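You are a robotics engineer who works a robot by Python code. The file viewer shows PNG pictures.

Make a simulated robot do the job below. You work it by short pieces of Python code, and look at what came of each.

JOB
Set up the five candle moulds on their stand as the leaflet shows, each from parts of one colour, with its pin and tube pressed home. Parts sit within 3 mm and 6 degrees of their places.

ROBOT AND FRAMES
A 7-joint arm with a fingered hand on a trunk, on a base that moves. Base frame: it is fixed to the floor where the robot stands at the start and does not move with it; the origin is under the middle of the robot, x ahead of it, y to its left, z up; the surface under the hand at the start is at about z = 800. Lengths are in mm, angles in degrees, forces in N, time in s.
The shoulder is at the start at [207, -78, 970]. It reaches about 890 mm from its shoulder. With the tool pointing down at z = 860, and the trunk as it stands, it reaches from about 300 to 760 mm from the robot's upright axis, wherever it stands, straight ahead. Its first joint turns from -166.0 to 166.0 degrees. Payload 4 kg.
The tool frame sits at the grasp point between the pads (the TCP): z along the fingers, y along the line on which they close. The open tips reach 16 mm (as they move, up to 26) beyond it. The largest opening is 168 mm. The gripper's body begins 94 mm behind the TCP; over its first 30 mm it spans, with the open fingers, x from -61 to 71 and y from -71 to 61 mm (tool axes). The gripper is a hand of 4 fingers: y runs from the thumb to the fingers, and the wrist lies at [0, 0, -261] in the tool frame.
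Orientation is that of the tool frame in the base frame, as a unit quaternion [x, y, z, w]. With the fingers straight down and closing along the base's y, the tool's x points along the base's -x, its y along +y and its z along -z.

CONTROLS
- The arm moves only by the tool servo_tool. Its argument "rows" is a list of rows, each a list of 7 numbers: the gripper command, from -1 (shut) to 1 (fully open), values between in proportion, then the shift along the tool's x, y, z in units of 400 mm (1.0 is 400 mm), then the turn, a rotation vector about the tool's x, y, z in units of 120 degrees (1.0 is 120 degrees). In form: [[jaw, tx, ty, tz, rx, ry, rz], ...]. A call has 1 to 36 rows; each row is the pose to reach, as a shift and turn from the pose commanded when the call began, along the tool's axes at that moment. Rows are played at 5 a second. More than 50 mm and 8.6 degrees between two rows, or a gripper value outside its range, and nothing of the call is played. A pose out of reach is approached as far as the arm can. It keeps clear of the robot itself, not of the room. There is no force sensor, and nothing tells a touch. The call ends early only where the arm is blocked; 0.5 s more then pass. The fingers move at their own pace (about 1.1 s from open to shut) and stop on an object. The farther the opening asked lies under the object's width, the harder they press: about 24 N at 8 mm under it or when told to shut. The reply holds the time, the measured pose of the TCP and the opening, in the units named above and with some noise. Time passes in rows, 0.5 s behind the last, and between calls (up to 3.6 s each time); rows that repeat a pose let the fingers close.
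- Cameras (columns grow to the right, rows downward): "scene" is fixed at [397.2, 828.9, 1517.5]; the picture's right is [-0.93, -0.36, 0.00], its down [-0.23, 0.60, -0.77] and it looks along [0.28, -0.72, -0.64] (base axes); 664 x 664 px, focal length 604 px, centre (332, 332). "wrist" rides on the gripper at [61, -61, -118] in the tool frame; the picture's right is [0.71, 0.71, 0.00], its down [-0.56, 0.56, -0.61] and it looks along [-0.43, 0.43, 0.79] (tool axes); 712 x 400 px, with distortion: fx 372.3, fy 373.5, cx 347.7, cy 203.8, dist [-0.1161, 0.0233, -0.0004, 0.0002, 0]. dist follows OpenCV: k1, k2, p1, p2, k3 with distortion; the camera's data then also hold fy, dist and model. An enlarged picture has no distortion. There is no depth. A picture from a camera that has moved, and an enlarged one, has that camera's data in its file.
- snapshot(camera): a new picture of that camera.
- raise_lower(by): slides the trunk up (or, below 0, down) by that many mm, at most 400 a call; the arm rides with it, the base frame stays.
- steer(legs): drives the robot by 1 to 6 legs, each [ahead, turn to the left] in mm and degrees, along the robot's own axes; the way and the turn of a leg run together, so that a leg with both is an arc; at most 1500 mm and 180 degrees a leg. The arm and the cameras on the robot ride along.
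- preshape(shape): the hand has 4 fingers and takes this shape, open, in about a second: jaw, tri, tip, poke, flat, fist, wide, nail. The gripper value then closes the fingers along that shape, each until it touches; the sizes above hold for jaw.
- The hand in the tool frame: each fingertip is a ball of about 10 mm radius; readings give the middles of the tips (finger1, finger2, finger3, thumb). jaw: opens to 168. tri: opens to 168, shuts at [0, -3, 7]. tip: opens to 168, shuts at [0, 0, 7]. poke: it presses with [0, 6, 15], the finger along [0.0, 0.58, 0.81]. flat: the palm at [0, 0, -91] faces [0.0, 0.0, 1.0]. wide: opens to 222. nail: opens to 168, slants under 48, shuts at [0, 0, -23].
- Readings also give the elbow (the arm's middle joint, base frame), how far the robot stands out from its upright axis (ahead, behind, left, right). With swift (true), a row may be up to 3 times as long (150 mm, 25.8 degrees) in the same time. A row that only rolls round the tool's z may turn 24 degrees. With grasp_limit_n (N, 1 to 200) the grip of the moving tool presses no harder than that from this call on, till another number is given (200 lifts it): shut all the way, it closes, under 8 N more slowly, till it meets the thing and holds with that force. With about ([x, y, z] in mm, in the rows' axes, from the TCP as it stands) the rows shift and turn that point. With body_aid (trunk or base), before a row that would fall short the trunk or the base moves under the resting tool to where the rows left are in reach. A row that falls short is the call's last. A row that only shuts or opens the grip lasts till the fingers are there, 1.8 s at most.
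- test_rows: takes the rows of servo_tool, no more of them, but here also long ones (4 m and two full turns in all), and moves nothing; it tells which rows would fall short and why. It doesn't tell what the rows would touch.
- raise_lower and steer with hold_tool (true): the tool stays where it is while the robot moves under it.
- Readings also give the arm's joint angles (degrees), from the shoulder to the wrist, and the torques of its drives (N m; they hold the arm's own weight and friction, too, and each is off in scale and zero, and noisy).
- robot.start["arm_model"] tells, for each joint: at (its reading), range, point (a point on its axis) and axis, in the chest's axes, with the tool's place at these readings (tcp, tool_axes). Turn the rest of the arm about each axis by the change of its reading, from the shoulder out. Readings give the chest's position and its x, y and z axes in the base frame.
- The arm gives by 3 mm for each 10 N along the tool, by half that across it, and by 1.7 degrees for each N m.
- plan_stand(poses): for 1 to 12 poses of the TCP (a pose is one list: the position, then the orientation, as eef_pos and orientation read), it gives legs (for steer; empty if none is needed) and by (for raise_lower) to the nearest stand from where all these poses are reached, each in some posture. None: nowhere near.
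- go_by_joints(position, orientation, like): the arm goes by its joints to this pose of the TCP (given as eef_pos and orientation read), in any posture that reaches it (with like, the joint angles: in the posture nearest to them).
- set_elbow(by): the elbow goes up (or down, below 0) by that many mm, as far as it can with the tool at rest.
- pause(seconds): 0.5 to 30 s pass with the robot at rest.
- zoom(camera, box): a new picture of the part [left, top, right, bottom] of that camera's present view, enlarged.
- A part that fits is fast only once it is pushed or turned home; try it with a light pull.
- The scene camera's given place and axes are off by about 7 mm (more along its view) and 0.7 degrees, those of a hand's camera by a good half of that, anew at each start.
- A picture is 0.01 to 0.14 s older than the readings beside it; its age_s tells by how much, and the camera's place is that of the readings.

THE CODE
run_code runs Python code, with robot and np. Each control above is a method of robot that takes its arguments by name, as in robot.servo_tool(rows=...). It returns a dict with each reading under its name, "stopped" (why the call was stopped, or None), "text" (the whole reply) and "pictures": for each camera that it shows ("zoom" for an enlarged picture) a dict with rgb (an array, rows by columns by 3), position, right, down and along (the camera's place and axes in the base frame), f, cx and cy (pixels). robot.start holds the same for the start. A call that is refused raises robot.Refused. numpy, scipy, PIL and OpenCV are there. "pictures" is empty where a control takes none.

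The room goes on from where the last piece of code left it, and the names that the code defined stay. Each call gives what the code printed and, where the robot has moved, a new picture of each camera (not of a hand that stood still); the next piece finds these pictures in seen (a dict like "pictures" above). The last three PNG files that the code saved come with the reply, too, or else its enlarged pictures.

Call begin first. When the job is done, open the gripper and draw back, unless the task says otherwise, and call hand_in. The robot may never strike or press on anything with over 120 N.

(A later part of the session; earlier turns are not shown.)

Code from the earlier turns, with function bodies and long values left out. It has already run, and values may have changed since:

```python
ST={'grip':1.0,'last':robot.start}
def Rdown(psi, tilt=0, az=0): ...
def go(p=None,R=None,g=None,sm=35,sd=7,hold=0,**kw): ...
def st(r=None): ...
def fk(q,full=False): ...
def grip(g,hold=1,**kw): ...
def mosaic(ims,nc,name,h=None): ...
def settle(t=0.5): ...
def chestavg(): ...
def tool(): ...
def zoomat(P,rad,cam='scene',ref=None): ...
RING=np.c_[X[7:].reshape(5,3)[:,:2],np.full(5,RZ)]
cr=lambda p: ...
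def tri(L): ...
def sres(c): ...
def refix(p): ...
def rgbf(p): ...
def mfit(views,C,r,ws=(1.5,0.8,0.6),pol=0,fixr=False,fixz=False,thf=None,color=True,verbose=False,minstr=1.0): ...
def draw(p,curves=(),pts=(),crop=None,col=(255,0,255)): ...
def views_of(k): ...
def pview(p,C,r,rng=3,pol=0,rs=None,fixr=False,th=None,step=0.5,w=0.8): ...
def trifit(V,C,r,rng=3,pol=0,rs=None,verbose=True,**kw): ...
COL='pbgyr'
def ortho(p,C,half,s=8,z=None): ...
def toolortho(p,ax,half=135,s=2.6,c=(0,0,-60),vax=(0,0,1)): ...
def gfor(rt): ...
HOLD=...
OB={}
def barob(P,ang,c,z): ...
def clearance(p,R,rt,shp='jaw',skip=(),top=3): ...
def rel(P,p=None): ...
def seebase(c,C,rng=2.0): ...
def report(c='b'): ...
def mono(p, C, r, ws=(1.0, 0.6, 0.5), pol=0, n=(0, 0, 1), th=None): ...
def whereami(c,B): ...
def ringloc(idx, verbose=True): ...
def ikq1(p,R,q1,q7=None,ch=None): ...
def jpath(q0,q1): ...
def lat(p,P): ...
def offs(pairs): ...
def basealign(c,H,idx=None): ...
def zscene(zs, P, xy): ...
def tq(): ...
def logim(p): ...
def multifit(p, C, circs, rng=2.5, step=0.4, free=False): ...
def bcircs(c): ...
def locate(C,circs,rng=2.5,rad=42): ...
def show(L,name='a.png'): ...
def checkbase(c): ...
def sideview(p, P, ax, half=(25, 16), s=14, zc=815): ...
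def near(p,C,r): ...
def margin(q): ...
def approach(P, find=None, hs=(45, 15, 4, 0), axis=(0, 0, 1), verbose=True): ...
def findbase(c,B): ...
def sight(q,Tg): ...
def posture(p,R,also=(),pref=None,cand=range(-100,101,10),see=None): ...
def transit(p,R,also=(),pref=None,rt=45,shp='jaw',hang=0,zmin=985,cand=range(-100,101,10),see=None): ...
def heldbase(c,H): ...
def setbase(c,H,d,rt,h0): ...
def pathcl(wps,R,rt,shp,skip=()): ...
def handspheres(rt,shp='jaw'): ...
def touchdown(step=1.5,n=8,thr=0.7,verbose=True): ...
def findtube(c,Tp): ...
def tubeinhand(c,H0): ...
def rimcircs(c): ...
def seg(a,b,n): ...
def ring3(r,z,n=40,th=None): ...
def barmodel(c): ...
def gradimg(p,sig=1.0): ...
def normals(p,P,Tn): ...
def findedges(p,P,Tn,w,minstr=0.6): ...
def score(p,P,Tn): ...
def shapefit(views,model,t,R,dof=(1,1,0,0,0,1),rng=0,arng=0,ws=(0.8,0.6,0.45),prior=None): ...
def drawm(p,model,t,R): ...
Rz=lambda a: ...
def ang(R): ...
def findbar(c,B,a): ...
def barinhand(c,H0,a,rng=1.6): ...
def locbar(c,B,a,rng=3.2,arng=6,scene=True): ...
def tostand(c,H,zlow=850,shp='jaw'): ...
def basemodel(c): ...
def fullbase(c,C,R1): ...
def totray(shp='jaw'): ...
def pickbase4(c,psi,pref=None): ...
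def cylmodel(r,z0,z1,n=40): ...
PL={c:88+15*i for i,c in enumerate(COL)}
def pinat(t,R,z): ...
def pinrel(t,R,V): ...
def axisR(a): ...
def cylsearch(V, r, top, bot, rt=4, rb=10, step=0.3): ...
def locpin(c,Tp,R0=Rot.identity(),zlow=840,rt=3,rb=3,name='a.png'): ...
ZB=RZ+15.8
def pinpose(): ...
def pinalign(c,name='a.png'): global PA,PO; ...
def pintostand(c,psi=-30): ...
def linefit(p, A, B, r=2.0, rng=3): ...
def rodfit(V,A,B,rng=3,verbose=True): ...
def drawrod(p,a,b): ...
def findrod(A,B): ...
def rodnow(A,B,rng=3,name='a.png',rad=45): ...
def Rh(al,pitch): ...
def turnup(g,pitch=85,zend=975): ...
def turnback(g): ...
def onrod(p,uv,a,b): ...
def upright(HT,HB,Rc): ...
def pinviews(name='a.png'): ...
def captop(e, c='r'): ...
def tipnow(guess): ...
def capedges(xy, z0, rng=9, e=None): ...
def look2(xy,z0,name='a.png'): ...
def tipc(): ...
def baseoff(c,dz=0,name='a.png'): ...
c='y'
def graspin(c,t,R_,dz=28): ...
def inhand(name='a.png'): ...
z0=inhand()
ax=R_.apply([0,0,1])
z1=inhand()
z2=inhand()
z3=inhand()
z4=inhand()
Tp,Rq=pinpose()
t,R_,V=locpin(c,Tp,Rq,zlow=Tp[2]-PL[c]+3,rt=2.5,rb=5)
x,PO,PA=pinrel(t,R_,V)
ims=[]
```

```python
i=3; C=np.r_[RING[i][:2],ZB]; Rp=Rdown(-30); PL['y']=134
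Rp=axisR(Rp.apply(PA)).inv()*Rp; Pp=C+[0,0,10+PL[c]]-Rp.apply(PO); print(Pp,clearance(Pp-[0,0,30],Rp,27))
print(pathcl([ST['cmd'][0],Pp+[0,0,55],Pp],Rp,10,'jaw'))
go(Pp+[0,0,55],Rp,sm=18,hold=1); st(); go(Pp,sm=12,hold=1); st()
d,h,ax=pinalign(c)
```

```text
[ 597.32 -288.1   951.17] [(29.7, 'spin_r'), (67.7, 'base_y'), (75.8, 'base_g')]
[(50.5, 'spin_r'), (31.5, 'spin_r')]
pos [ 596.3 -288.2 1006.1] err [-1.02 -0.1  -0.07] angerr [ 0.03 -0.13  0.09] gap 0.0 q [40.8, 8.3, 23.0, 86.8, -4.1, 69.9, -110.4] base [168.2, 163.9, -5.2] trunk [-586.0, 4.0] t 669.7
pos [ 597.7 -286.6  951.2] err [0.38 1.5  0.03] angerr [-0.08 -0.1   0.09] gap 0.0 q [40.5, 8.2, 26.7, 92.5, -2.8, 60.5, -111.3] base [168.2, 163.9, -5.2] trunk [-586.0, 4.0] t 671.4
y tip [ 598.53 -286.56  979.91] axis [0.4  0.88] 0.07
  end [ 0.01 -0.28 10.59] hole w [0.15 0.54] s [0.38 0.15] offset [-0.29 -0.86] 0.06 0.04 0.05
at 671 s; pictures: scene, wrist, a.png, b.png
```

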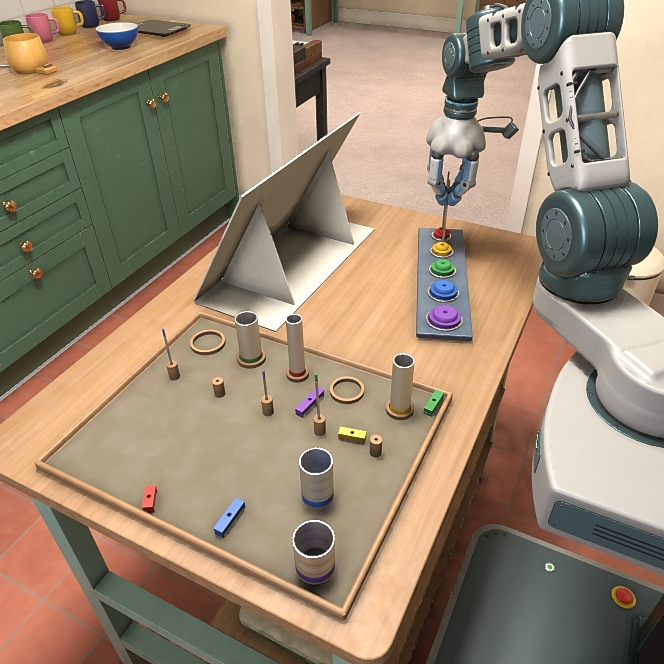

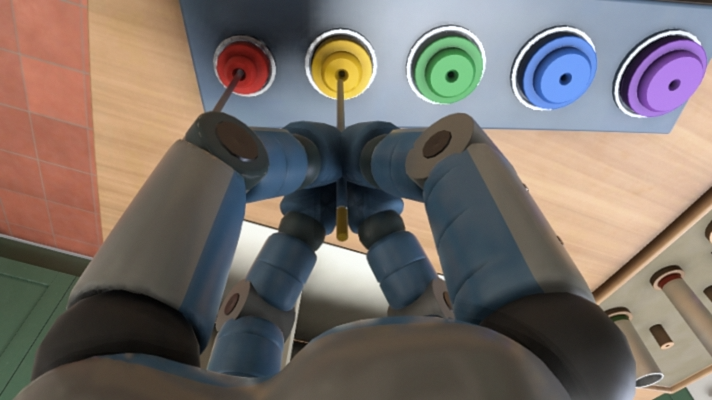

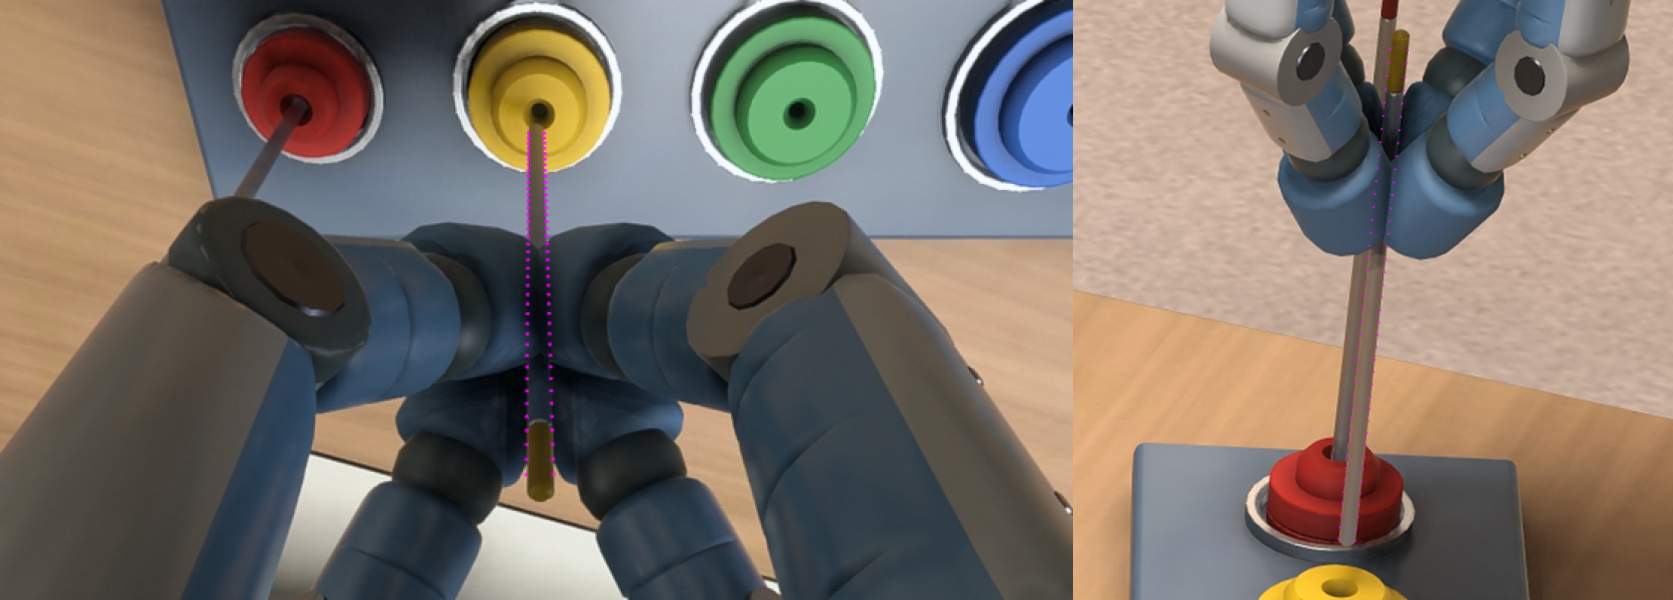

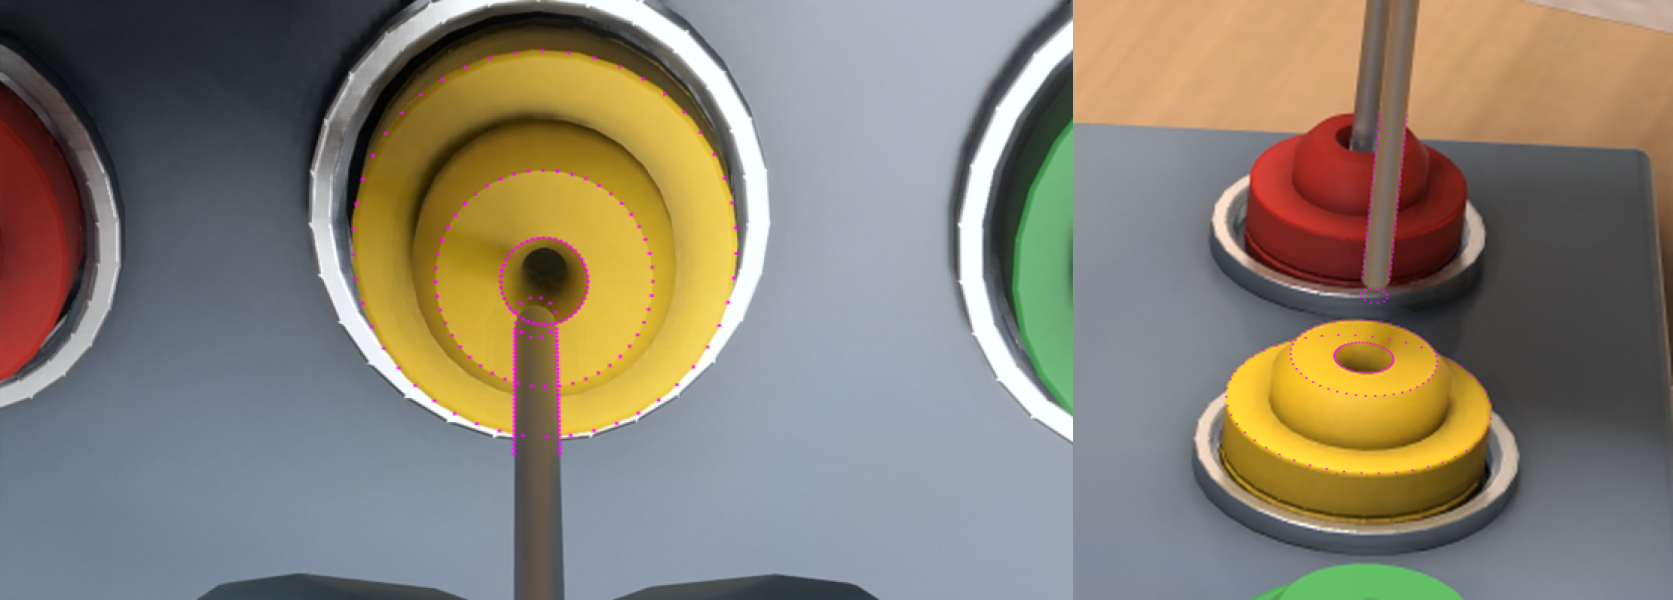

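```python
go(ST['cmd'][0]+np.r_[-d*0.8,-8],sm=4,hold=1); d,h,ax=pinalign(c); t0=tq()
if np.linalg.norm(d)<1.8:
    go(ST['cmd'][0]+np.r_[-d*0.8,-(h+6)],sm=3,hold=1); print(tq()-t0); d,h,ax=pinalign(c)
```

```text
y tip [ 598.86 -287.51  972.82] axis [0.72 0.98] 0.07
  end [-0.39 -1.37  3.51] hole w [ 0.55 -0.18] s [0.38 0.14] offset [-0.82 -1.16] 0.05 0.05 0.05
[-0.14  0.07  0.04  0.01  0.03  0.03 -0.01]
y tip [ 599.1  -285.7   962.73] axis [0.6  1.29] 0.07
  end [ 0.16 -0.18 -6.57] hole w [ 0.9  -0.36] s [0.37 0.15] offset [-0.25  0.42] 0.06 0.07 0.06
at 674 s; pictures: scene, wrist, a.png, b.png
```

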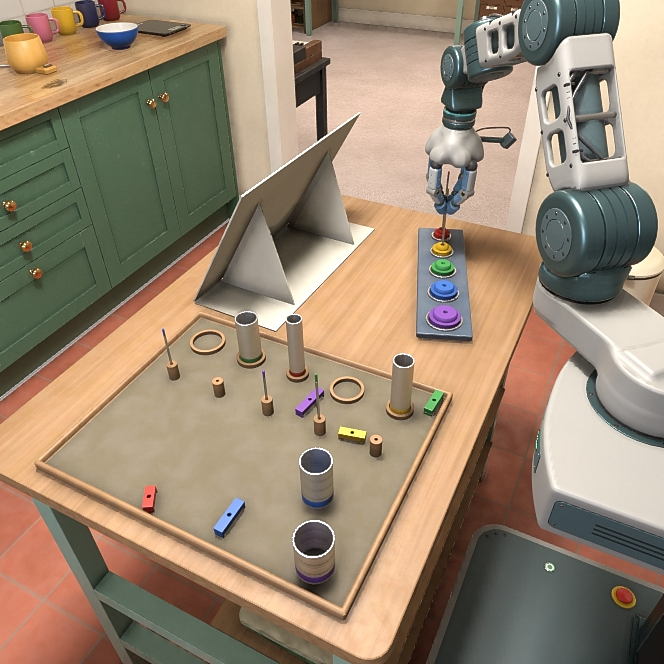

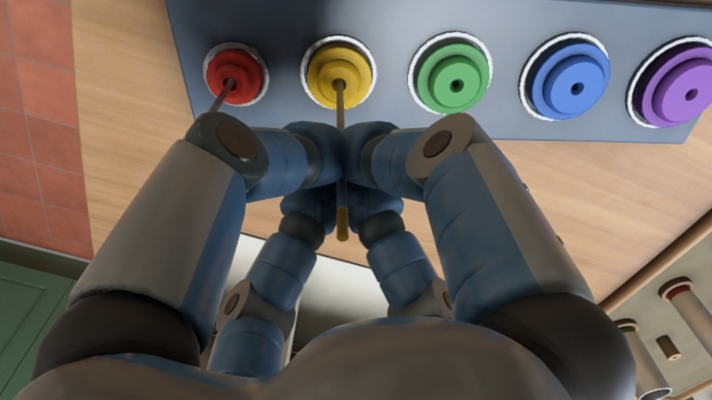

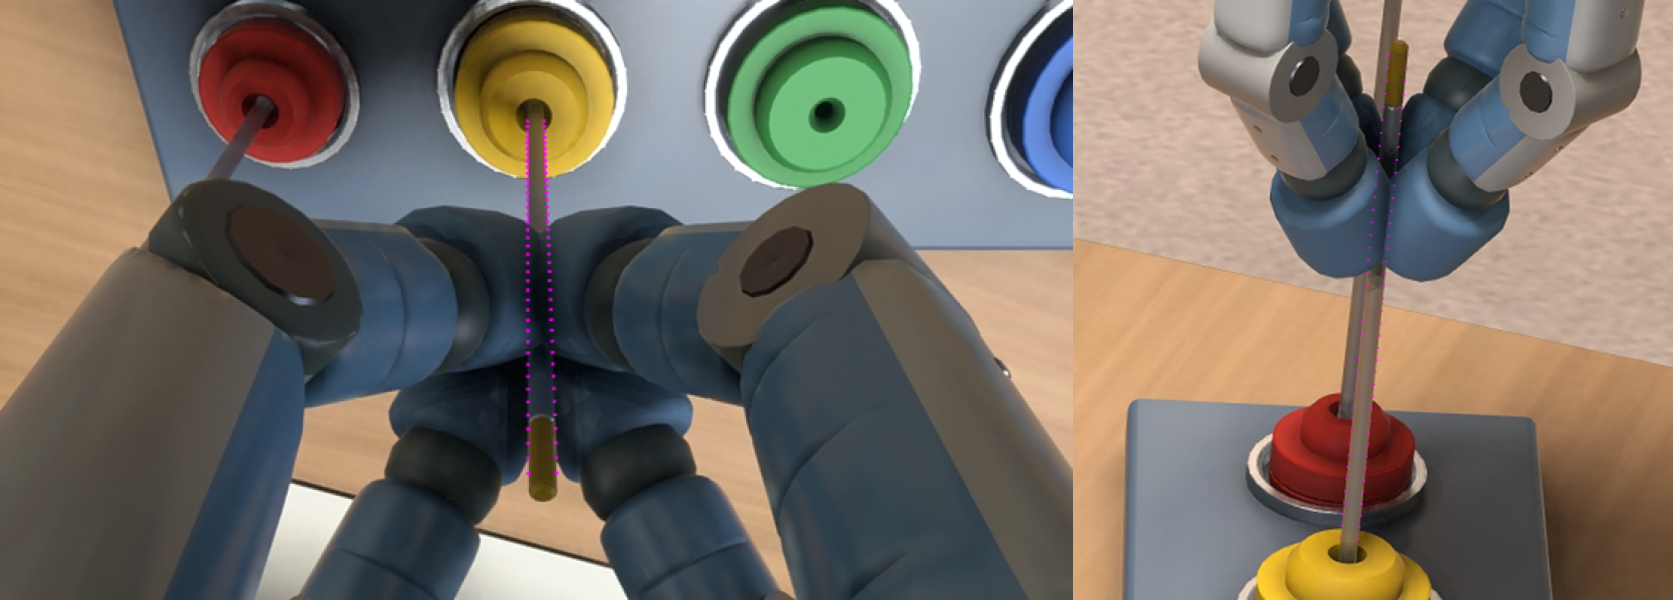

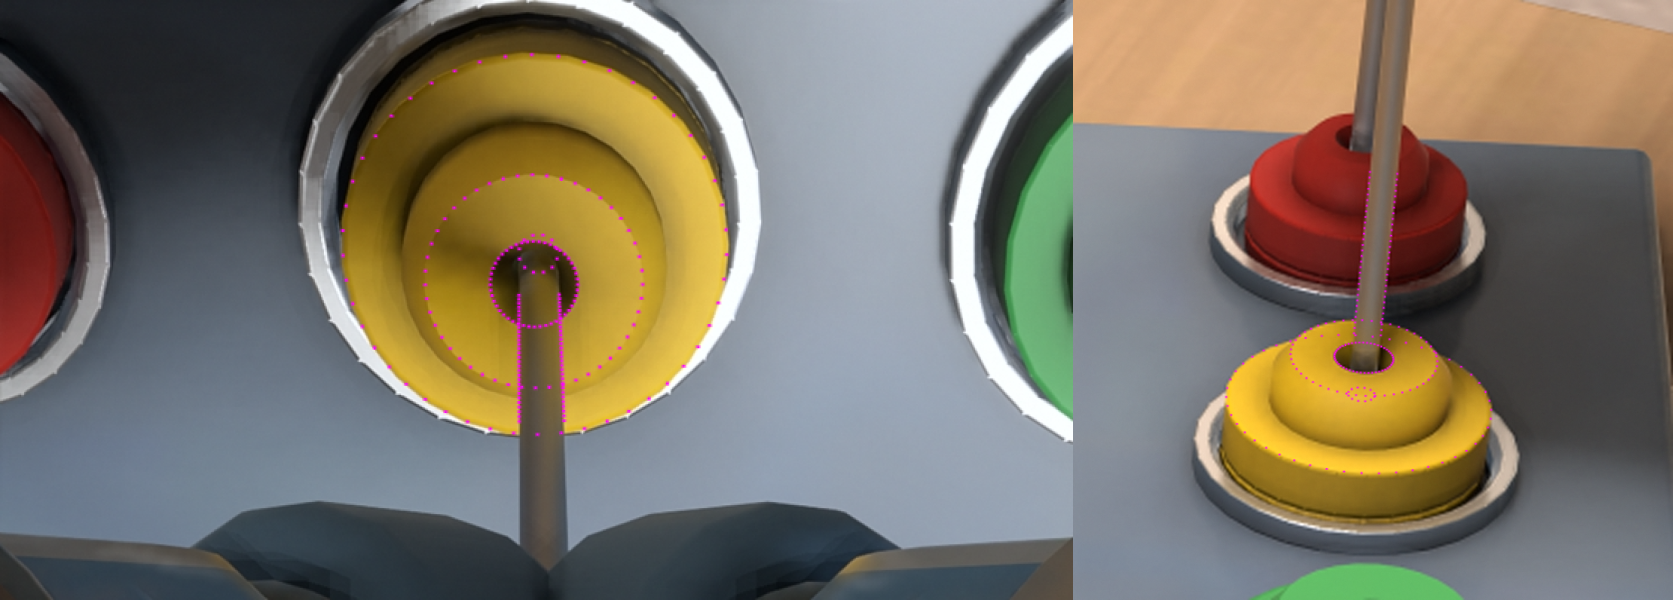

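```python
def Jz():
    q=np.array(ST['last']['joint angles']); c_,C_=chestavg(); J=[]
    for k in range(7):
        dq=np.zeros(7); dq[k]=0.1; J.append((C_@(fk(q+dq)[0]-fk(q-dq)[0]))/np.radians(0.2)/1000)
    return np.array(J)
def force(t0):
    j=Jz()[:,2]; d=tq()-t0; return float(-(j@d)/(j@j))
def pressin(c,ax,t0,n=12,fmax=22):
    i=COL.index(c); xy=RING[i][:2]; sh=-ax[:2]*(PL[c]-38); last=None; still=0
    for k in range(n):
        go(ST['cmd'][0]+np.r_[sh/2 if k<2 else [0,0],-2],hold=1); Tp,_=pinpose(); a,b,e=capedges(Tp[:2],Tp[2]+0.7,rng=5); F=force(t0)
        print(round(ST['cmd'][0][2],1),tool()[0],'F',round(F,1),'cap',round(b,1),'vs home',round(b-(953.7-15*(4-i)),1))
        if abs(F)>fmax: break
    print(ST['last']['fingertips'])
    return b
b=pressin(c,ax,t0); print(look2(C[:2],b+15.7))
```

```text
931.7 [ 597.64 -287.47  933.07] F -0.2 cap 947.9 vs home 9.2
929.7 [ 598.28 -288.89  930.56] F 0.5 cap 945.6 vs home 6.9
927.7 [ 598.39 -288.18  928.01] F -0.1 cap 943.6 vs home 4.9
925.7 [ 596.58 -289.12  925.95] F -0.4 cap 941.3 vs home 2.6
923.7 [ 597.   -289.08  924.22] F -0.1 cap 939.2 vs home 0.5
921.7 [ 597.12 -289.14  923.68] F 3.5 cap 939.3 vs home 0.6
919.7 [ 597.34 -289.61  922.93] F 6.2 cap 939.0 vs home 0.3
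917.7 [ 597.34 -289.27  922.04] F 10.0 cap 938.9 vs home 0.2
915.7 [ 597.44 -289.36  921.79] F 12.5 cap 938.6 vs home -0.1
913.7 [ 597.74 -289.34  921.66] F 16.4 cap 938.5 vs home -0.2
911.7 [ 597.83 -288.71  920.01] F 17.3 cap 929.1 vs home -9.6
909.7 [ 598.11 -289.22  917.97] F 18.2 cap 929.9 vs home -8.8
[[7.9, 0.0, 6.7], [0.0, 8.7, 6.6], [-8.8, 0.0, 6.6], [0.0, -9.0, 6.1]]
(np.float64(939.0390599316986), np.float64(921.6890599317144))
at 684 s; pictures: scene, wrist, a.png
```

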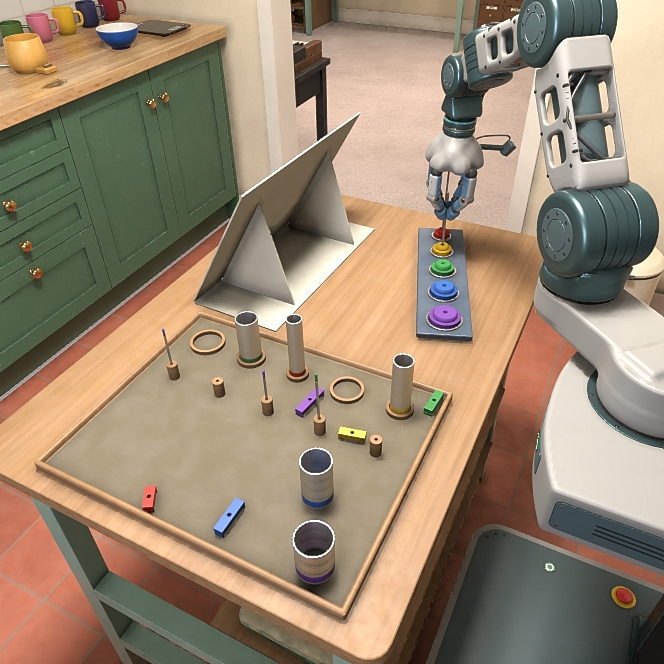

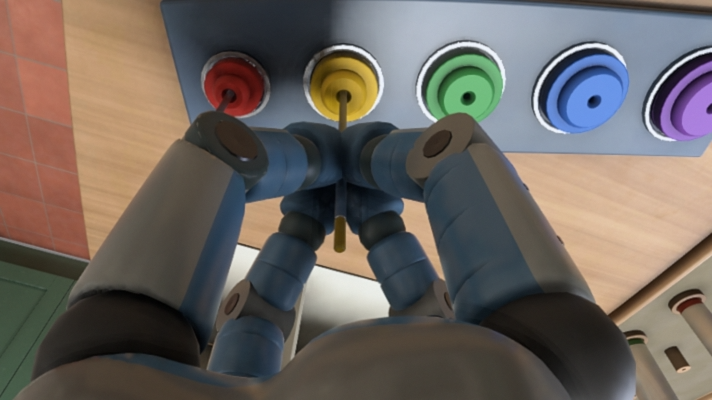

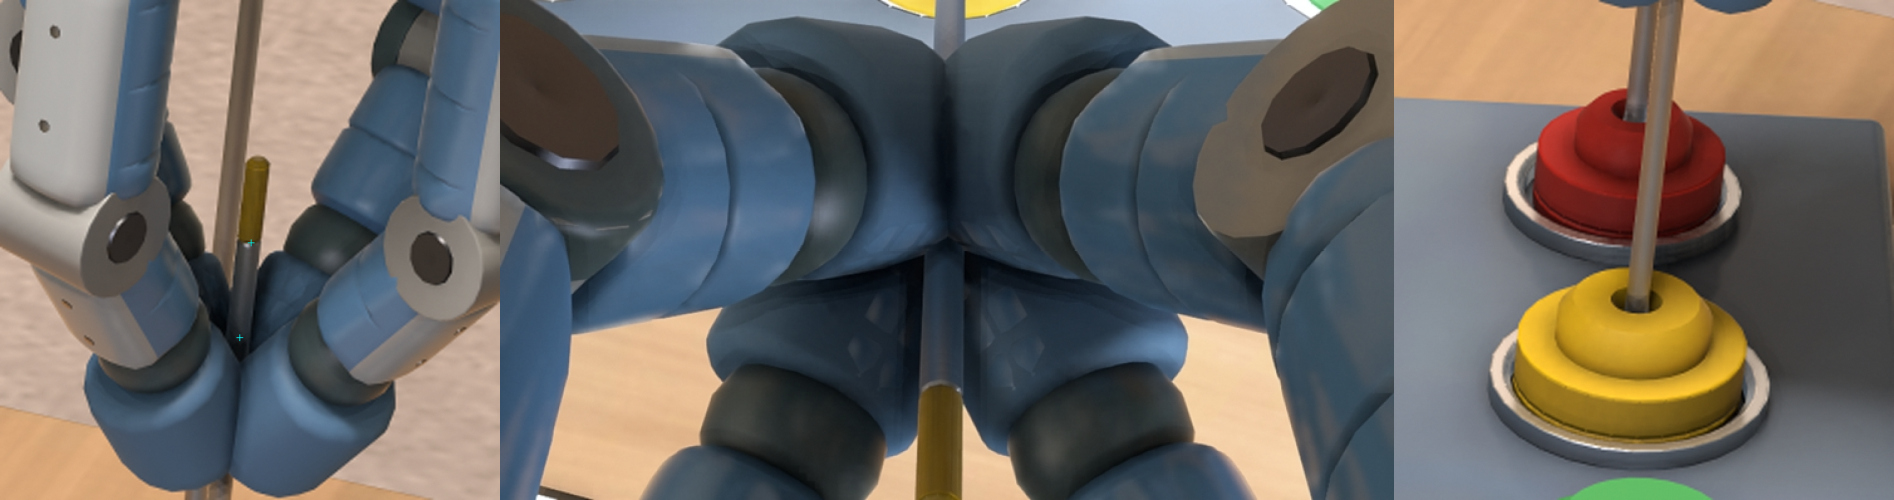

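```python
def unload(t0,step=2.5):
    F=force(t0); go(ST['cmd'][0]+[0,0,max(0,F*0.45)],sm=4,hold=1)
    for k in range(5):
        F=force(t0); print('  unload',round(ST['cmd'][0][2],1),tool()[0],round(F,1))
        if F<1.5: break
        go(ST['cmd'][0]+[0,0,max(0.8,F*0.45)],sm=4,hold=1)
unload(t0); xy=C[:2]
print(capedges(xy,954.5,5)[:2]); zb0=zoomat(np.r_[xy,ZB],35)
go(ST['cmd'][0]+[0,0,2.8],sm=2,hold=1); print(tool()[0],force(t0),capedges(xy,956.5,5)[:2])
zb1=zoomat(np.r_[xy,ZB],35); mosaic([zb0,zb1],2,'a.png')
```

```text
unload 917.8 [ 596.74 -288.24  919.89] 4.3
  unload 919.8 [ 596.69 -288.15  920.29] 1.4
(np.float64(953.7000000000053), np.float64(939.1000000000186))
[ 596.88 -287.71  922.47] 0.3130850853641963 (np.float64(956.050000000005), np.float64(941.2500000000184))
at 686 s; pictures: scene, wrist, a.png
```

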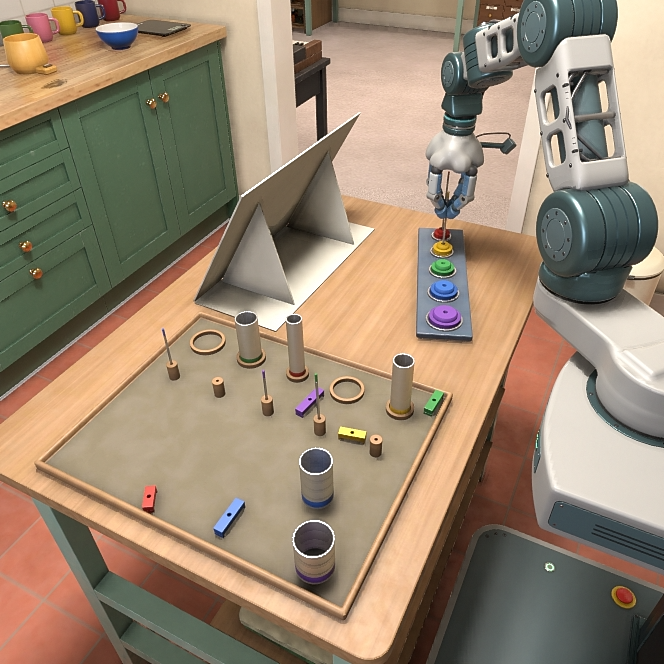

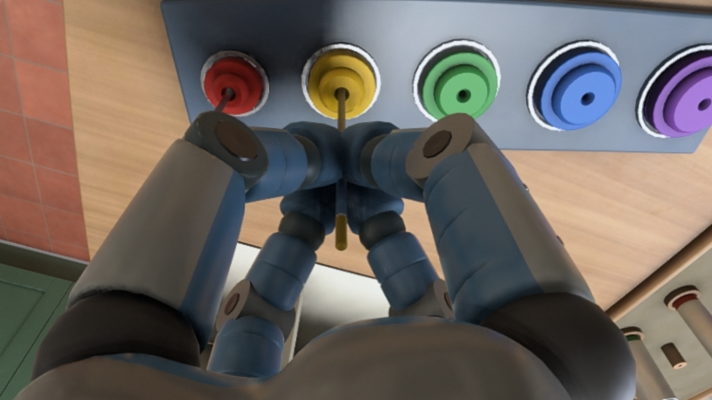

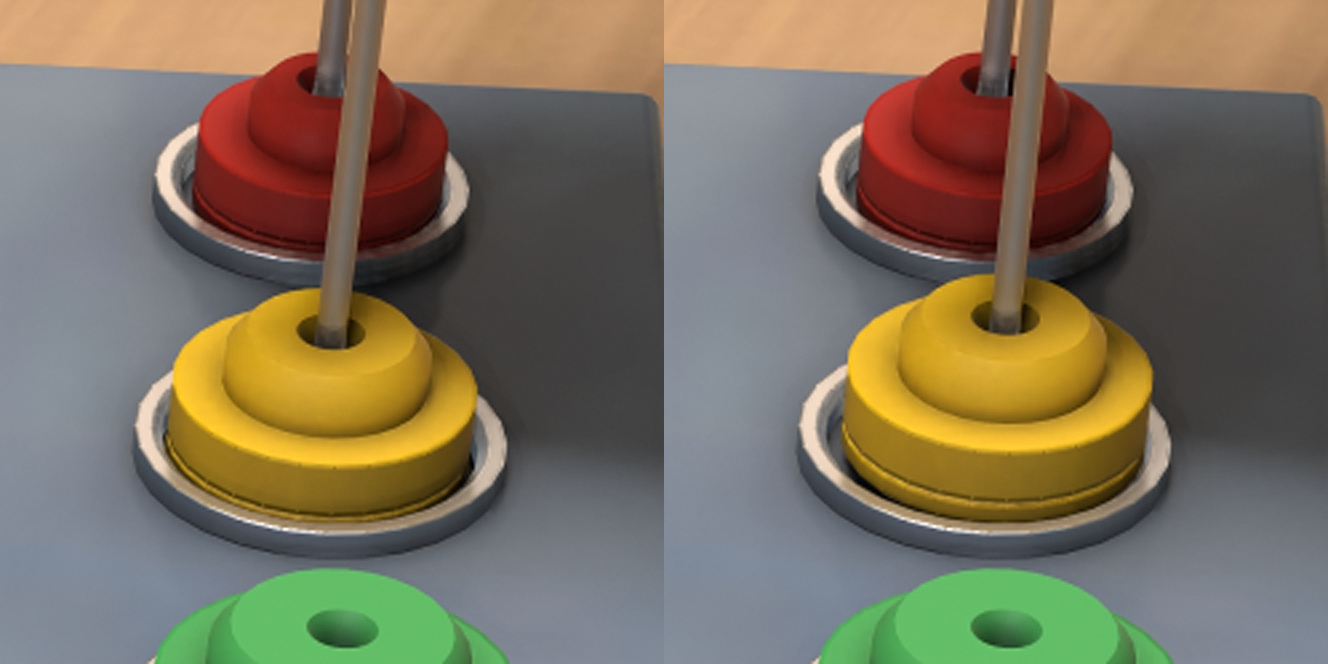

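```python
def setdown(c,lift=2.2,drop=3.3,zup=1015,rt=27):
    d=baseoff(c,lift); print('off',d)
    if np.linalg.norm(d)>0.45:
        go(ST['cmd'][0]+np.r_[-np.clip(d,-2,2),0],hold=1); d=baseoff(c,lift); print('off',d)
    go(ST['cmd'][0]+np.r_[-0.5*np.clip(d,-1.5,1.5),-drop],sm=1.7,hold=1); print('F',force(t0))
    grip(gfor(rt),hold=3); print(ST['last']['fingertips'])
    go(ST['cmd'][0]*[1,1,0]+[0,0,zup],sm=15,hold=1); st(); print('base off',baseoff(c,0,'b.png'))
def checkpin(c):
    i=COL.index(c); z=969.3-15*(4-i); t,R_,V=locpin(c,np.r_[RING[i][:2],z],zlow=845,rt=2,rb=2); print('cap',capedges(t[:2],z,5)[1]-(953.7-15*(4-i))); OB['spin_'+c]=[[*RING[i][:2],3,z+1]]
setdown('y'); checkpin('y')
```

```text
[-0.8  0.4] ring [ 0.11 -0.58] 0.05 0.1
   [-0.78 -0.61] ring [-0.06  0.12] 0.08 0.1
off [-0.95  0.37]
   [ 0.06 -0.19] ring [ 0.58 -0.63] 0.06 0.11
   [ 0.03 -1.7 ] ring [-0.06  0.12] 0.08 0.11
off [-0.23 -0.26]
F 3.1620546100682496
[[27.7, -0.5, 5.7], [-0.2, 26.8, 7.2], [-27.5, 0.0, 7.4], [-0.5, -26.8, 6.9]]
pos [ 599.  -289.3 1014.9] err [ 0.72 -0.42 -0.1 ] angerr [-0.06  0.01  0.2 ] gap 34.6 q [41.0, 7.8, 22.9, 85.1, -4.3, 71.5, -109.7] base [168.2, 163.9, -5.2] trunk [-586.0, 4.0] t 691.5
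   [-0.19 -0.56] ring [-0.31 -0.66] 0.04 0.1
   [-0.25 -1.38] ring [-0.08  0.24] 0.06 0.12
base off [-0.39 -0.61]
y tip [ 597.33 -289.66  954.3 ] axis [ 0.07 -0.  ] 0.07
cap 0.5000000000181899
at 692 s; pictures: scene, wrist, b.png, a.png
```

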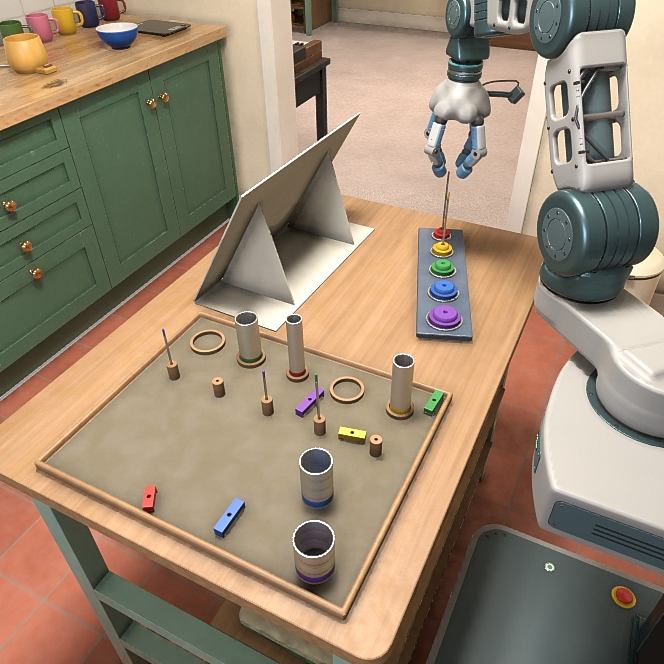

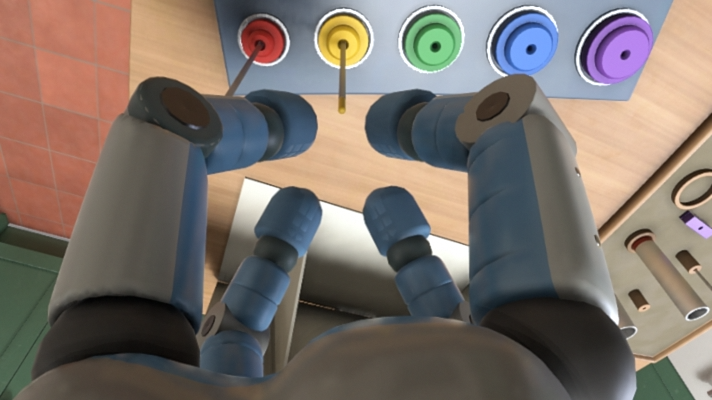

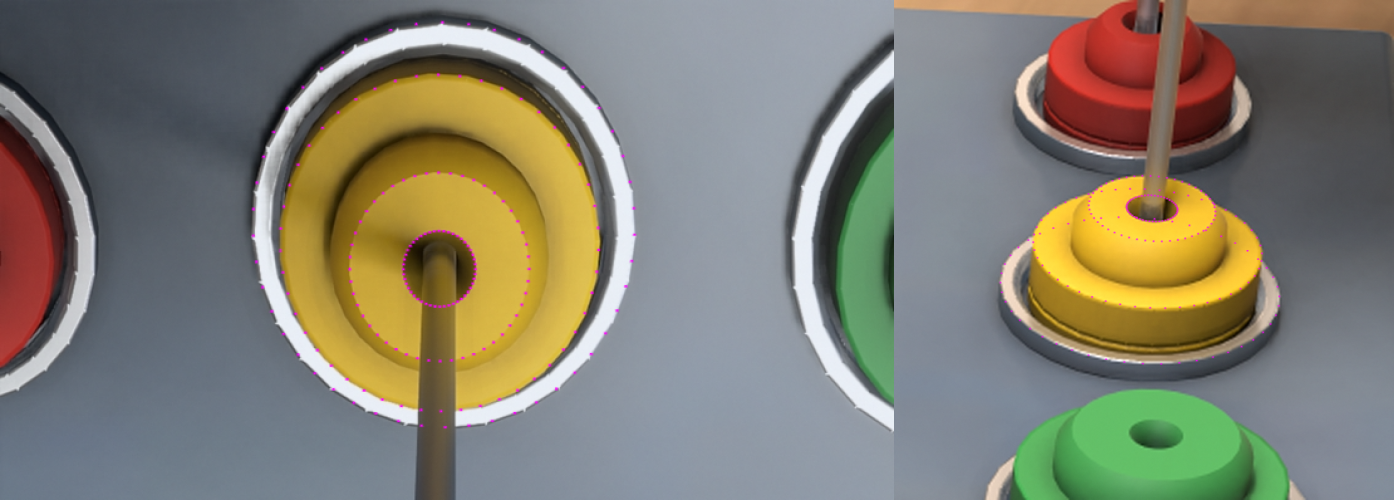

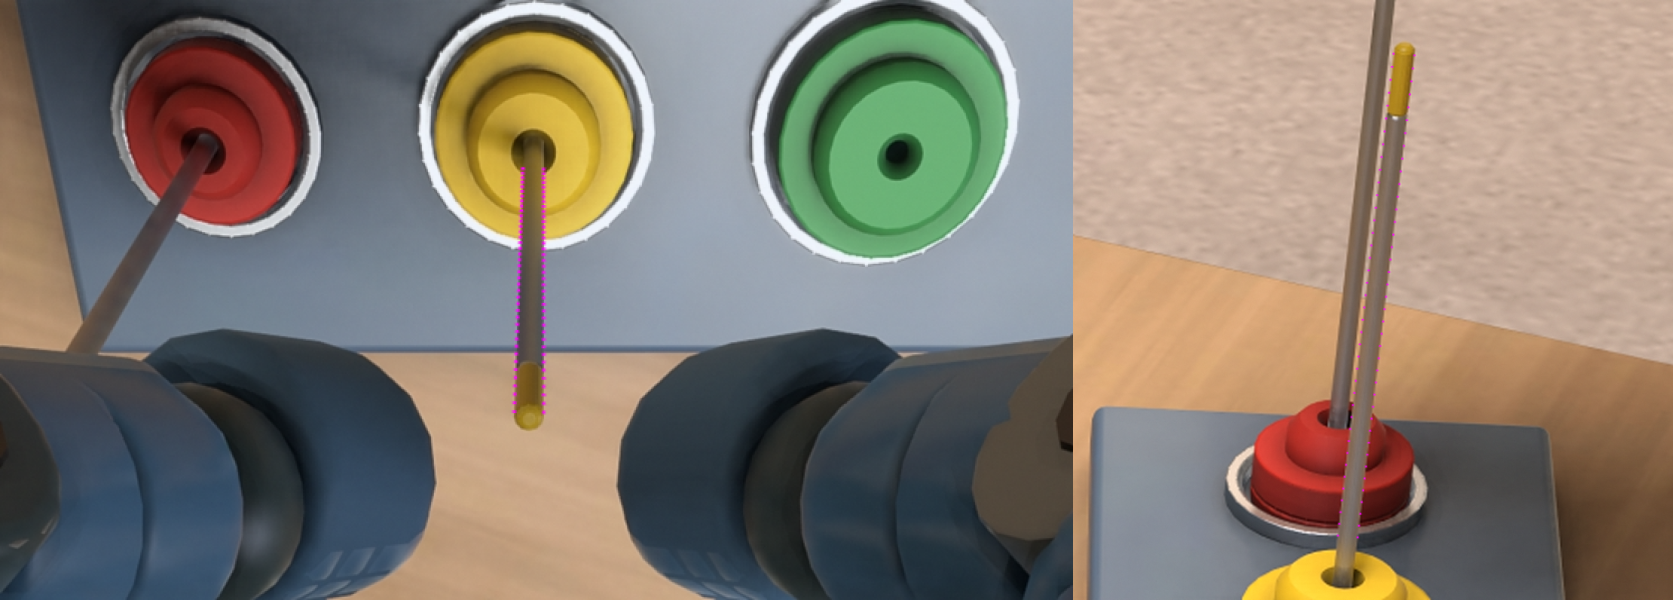

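```python
def topin(c,psi):
    i=COL.index(c); Tp=np.r_[HOLD[c],939.8-15*(3-i)]; Rg=Rdown(psi); totray('jaw')
    transit([*HOLD[c],1010],Rg,[([*HOLD[c],Tp[2]-28],Rg)],rt=27,see=Tp-[0,0,30]); st()
    print(pathcl([ST['cmd'][0],Tp+[0,0,25]],Rg,27,'jaw',skip=('pin_'+c,)))
    go(Tp+[0,0,25],sm=15,hold=1); st()
    t,R_,V=locpin(c,Tp,zlow=842,rt=4,rb=2); print(rel(t),capedges(t[:2],Tp[2],6)[:2]); return t,R_
c='g'; t,R_=topin(c,-25)
```

```text
posture [array([ 50., -62.,  -8., 118.,  -0.,  69., -43.])] 5 path [ 598.21 -287.84 1029.71    0.  ] [ 657.23   60.   1044.17    1.44] (55.2, 'spin_r') None
posture [array([ 30., -68.,   8., 106.,  -0.,  65., -32.]), array([ 30., -68.,  20., 116.,  -0.,  44., -32.])] 7 path [ 599.2    60.13 1010.      0.  ] [ 652.5   258.   1041.69    0.11] (70.3, 'pin_g') 131
pos [ 652.3  258.  1009.5] err [-0.2  0.  -0.5] angerr [0.02 0.11 0.18] gap 33.7 q [26.1, -63.4, 6.0, 108.9, -0.3, 65.1, -32.6] base [168.2, 163.9, -5.2] trunk [-586.0, 4.0] t 696.3
[(66.4, 'pin_p')]
pos [653.6 256.7 949. ] err [ 1.1 -1.3 -0.8] angerr [0.02 0.11 0.18] gap 33.7 q [26.8, -64.1, 11.5, 114.8, -0.3, 53.7, -32.6] base [168.2, 163.9, -5.2] trunk [-586.0, 4.0] t 698.0
g tip [653.94 257.38 924.8 ] axis [ 1.38 -0.21] 0.07
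[-1.26  0.3  25.49] (np.float64(926.1500000000042), np.float64(909.3000000000195))
at 698 s; pictures: scene, wrist, a.png
```

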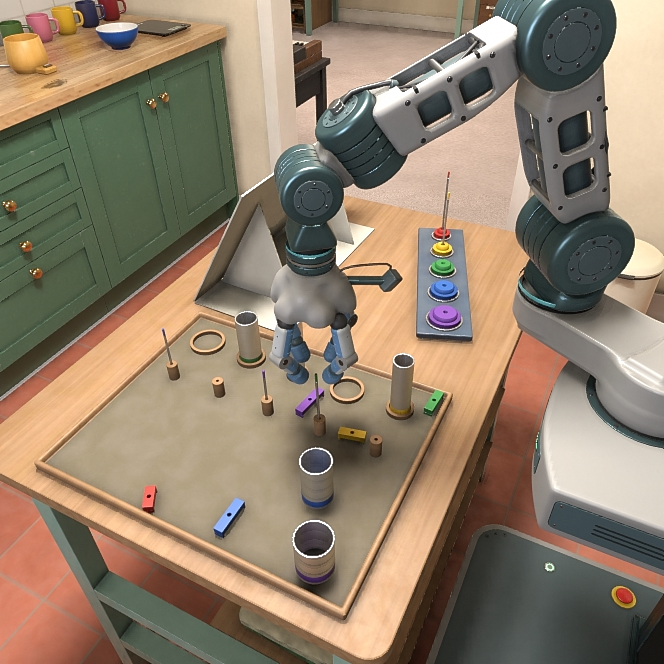

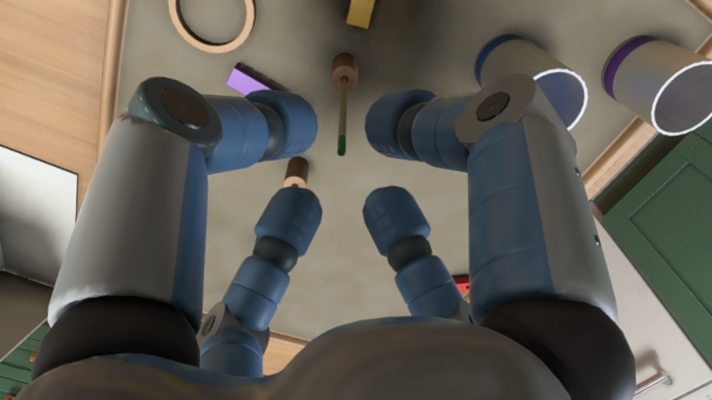

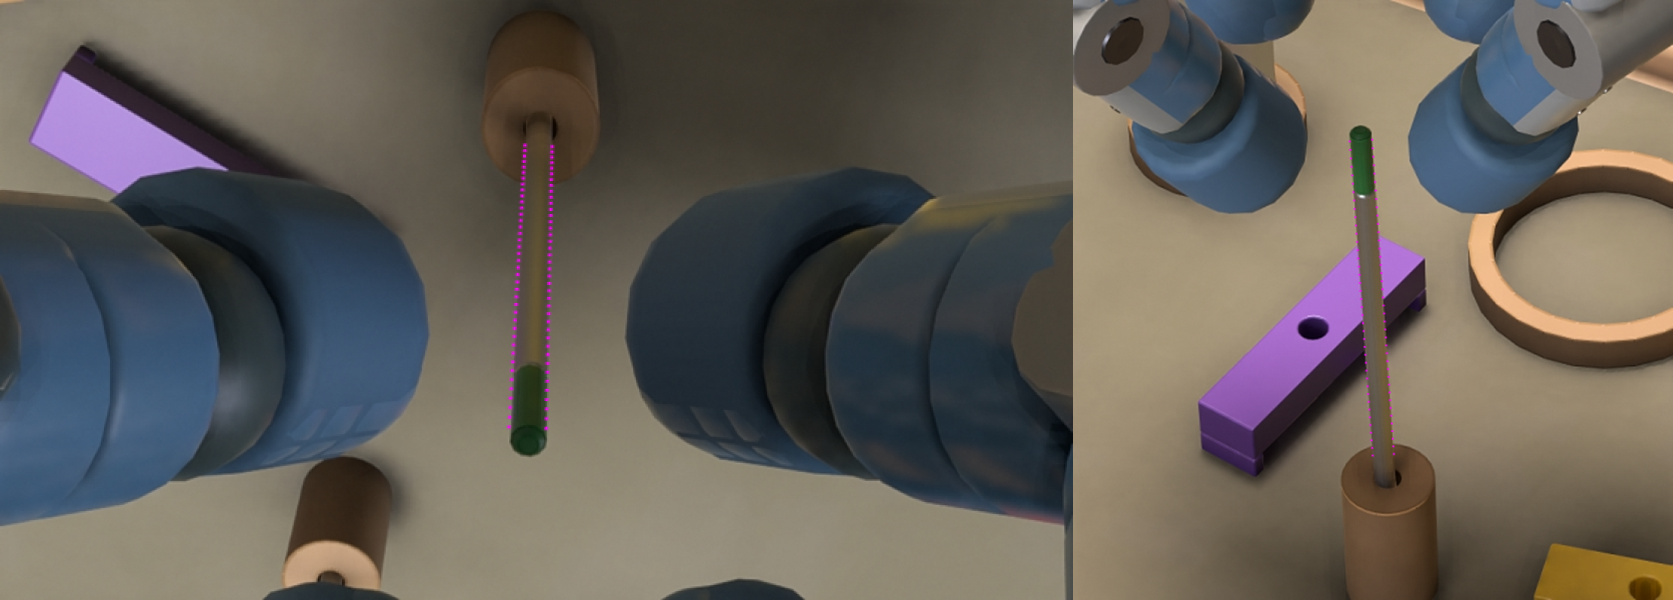

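```python
def takepin(c,t,R_):
    global PO,PA
    hx,pc=graspin(c,t,R_)
    t,R_,V=locpin(c,np.r_[pc[:2],t[2]],zlow=842,rt=3,rb=3); x,PO,PA=pinrel(t,R_,V); print(x,PO,PA); z0=inhand()
    ax=R_.apply([0,0,1]); go(ST['cmd'][0]+ax*12,sm=4,hold=1); z1=inhand(); mosaic([z0,z1],2,'b.png'); print(ST['last']['fingertips']); return ax
ax=takepin(c,t,R_)
```

```text
holder [651.03 257.81] P [652.06 256.93 896.8 ] [(37.5, 'pin_p'), (44.2, 'hold_g'), (54.0, 'tube_r')]
 h 22 err [-0.06  0.64  1.19] seen [0. 0. 0.] tq [-11.4   -3.83   0.06   0.06]
 h 8 err [ 0.18 -1.   -1.35] seen [0. 0. 0.] tq [-11.81  -3.69   0.1    0.02]
 h 0 err [-0.97 -0.06  0.56] seen [0. 0. 0.] tq [-11.31  -3.73   0.04  -0.01]
[[10.4, -0.1, 7.1], [0.2, 11.3, 7.4], [-8.7, 0.6, 6.5], [0.6, -7.4, 8.6]] [0.85 1.95 7.4 ]
pinch at [651.17 259.07 889.87]
g tip [651.31 260.03 924.8 ] axis [-0.25  2.73] 0.07
[0.32 1.47 6.5 ] [  1.22   2.88 -27.52] [ 0.03  0.04 -1.  ]
[[10.4, -0.1, 7.1], [-0.7, 10.4, 8.1], [-8.7, 0.6, 6.5], [0.6, -7.4, 8.6]]
at 704 s; pictures: scene, wrist, a.png, b.png
```

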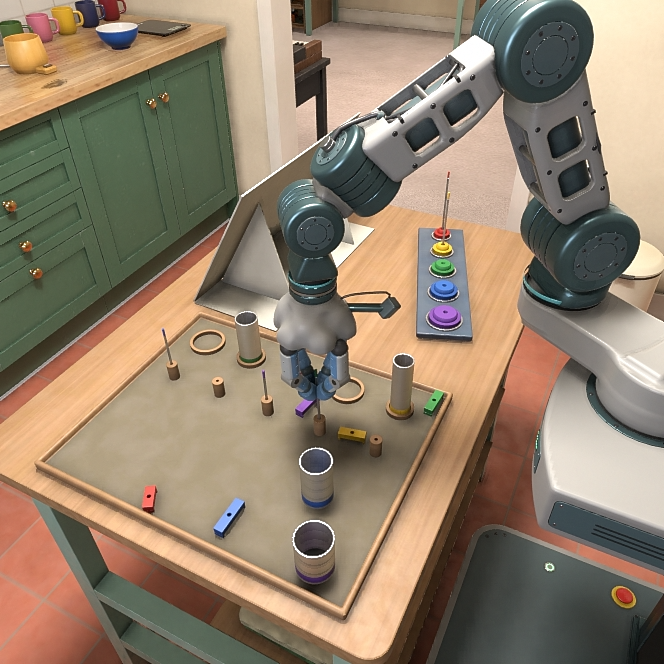

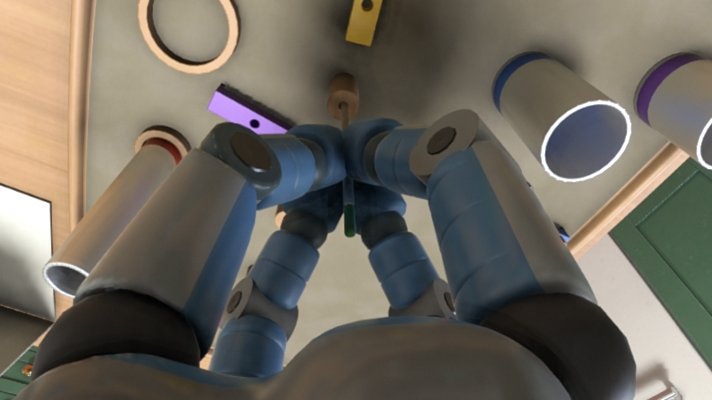

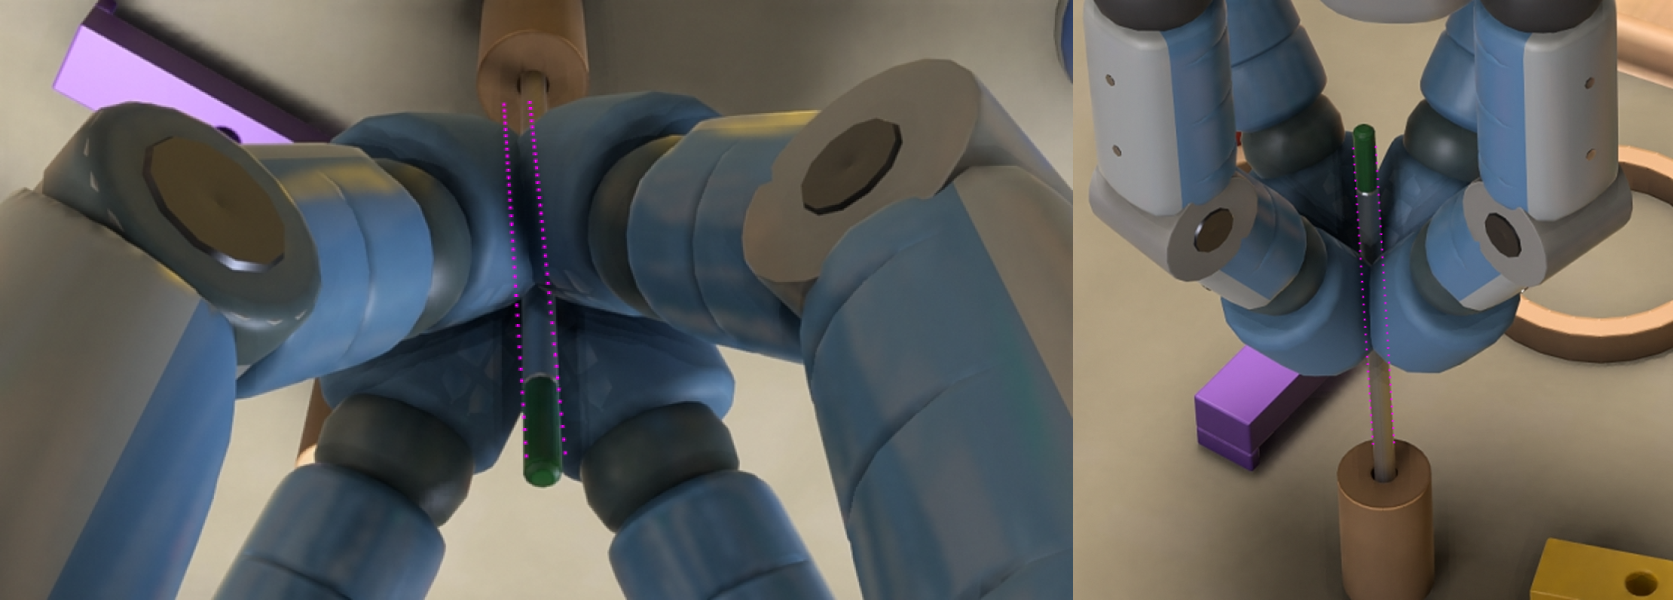

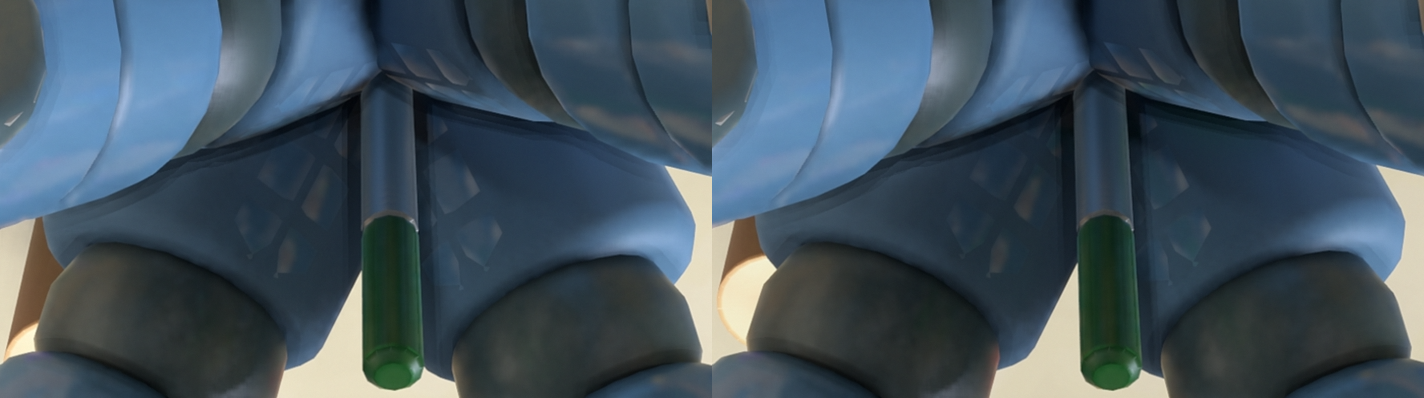

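```python
def carrypin(c,via=([620,60],[600,-80])):
    global PO,PA
    i=COL.index(c); hang=PL[c]-28
    go(ST['cmd'][0]+[0,0,28],sm=6,hold=1); OB['pin_'+c]=[]; z=945+hang
    go(ST['cmd'][0]*[1,1,0]+[0,0,z],sm=15,hold=1); ims=[inhand()]
    for p_ in via:
        cl=pathcl([ST['cmd'][0],[*p_,z]],Rdown(-30),10,'jaw'); assert cl[0][0]>25,cl
        r=go([*p_,z],Rdown(-30),sm=18,hold=1); st()
        assert not r['stopped']
    ims.append(inhand()); mosaic(ims,2,'b.png')
    PO=np.r_[tipc()[:2],PO[2]]; PA=np.array([0,0,-1.]); Tp,Rq=pinpose()
    t,R_,V=locpin(c,Tp,Rq,zlow=Tp[2]-PL[c]+4,rt=2.5,rb=5); x,PO,PA=pinrel(t,R_,V); print(x,PO,PA)
carrypin(c)
```

```text
pos [ 619.5   58.9 1032.6] err [-0.5 -1.1 -2.4] angerr [ 0.    0.   -0.02] gap 0.0 q [48.0, -58.6, -4.3, 115.9, 0.1, 68.5, -54.5] base [168.2, 163.9, -5.2] trunk [-586.0, 4.0] t 711.0
pos [ 601.4  -79.9 1034.9] err [ 1.4  0.1 -0.1] angerr [ 0.    0.   -0.02] gap 0.0 q [62.8, -52.0, 1.7, 108.9, 0.1, 69.4, -76.0] base [168.2, 163.9, -5.2] trunk [-586.0, 4.0] t 714.1
g tip [ 600.83  -76.58 1063.07] axis [1.25 1.25] 0.07
[1.32 2.07 6.5 ] [  1.07   3.05 -27.52] [-0.01  0.03 -1.  ]
at 714 s; pictures: scene, wrist, b.png, a.png
```

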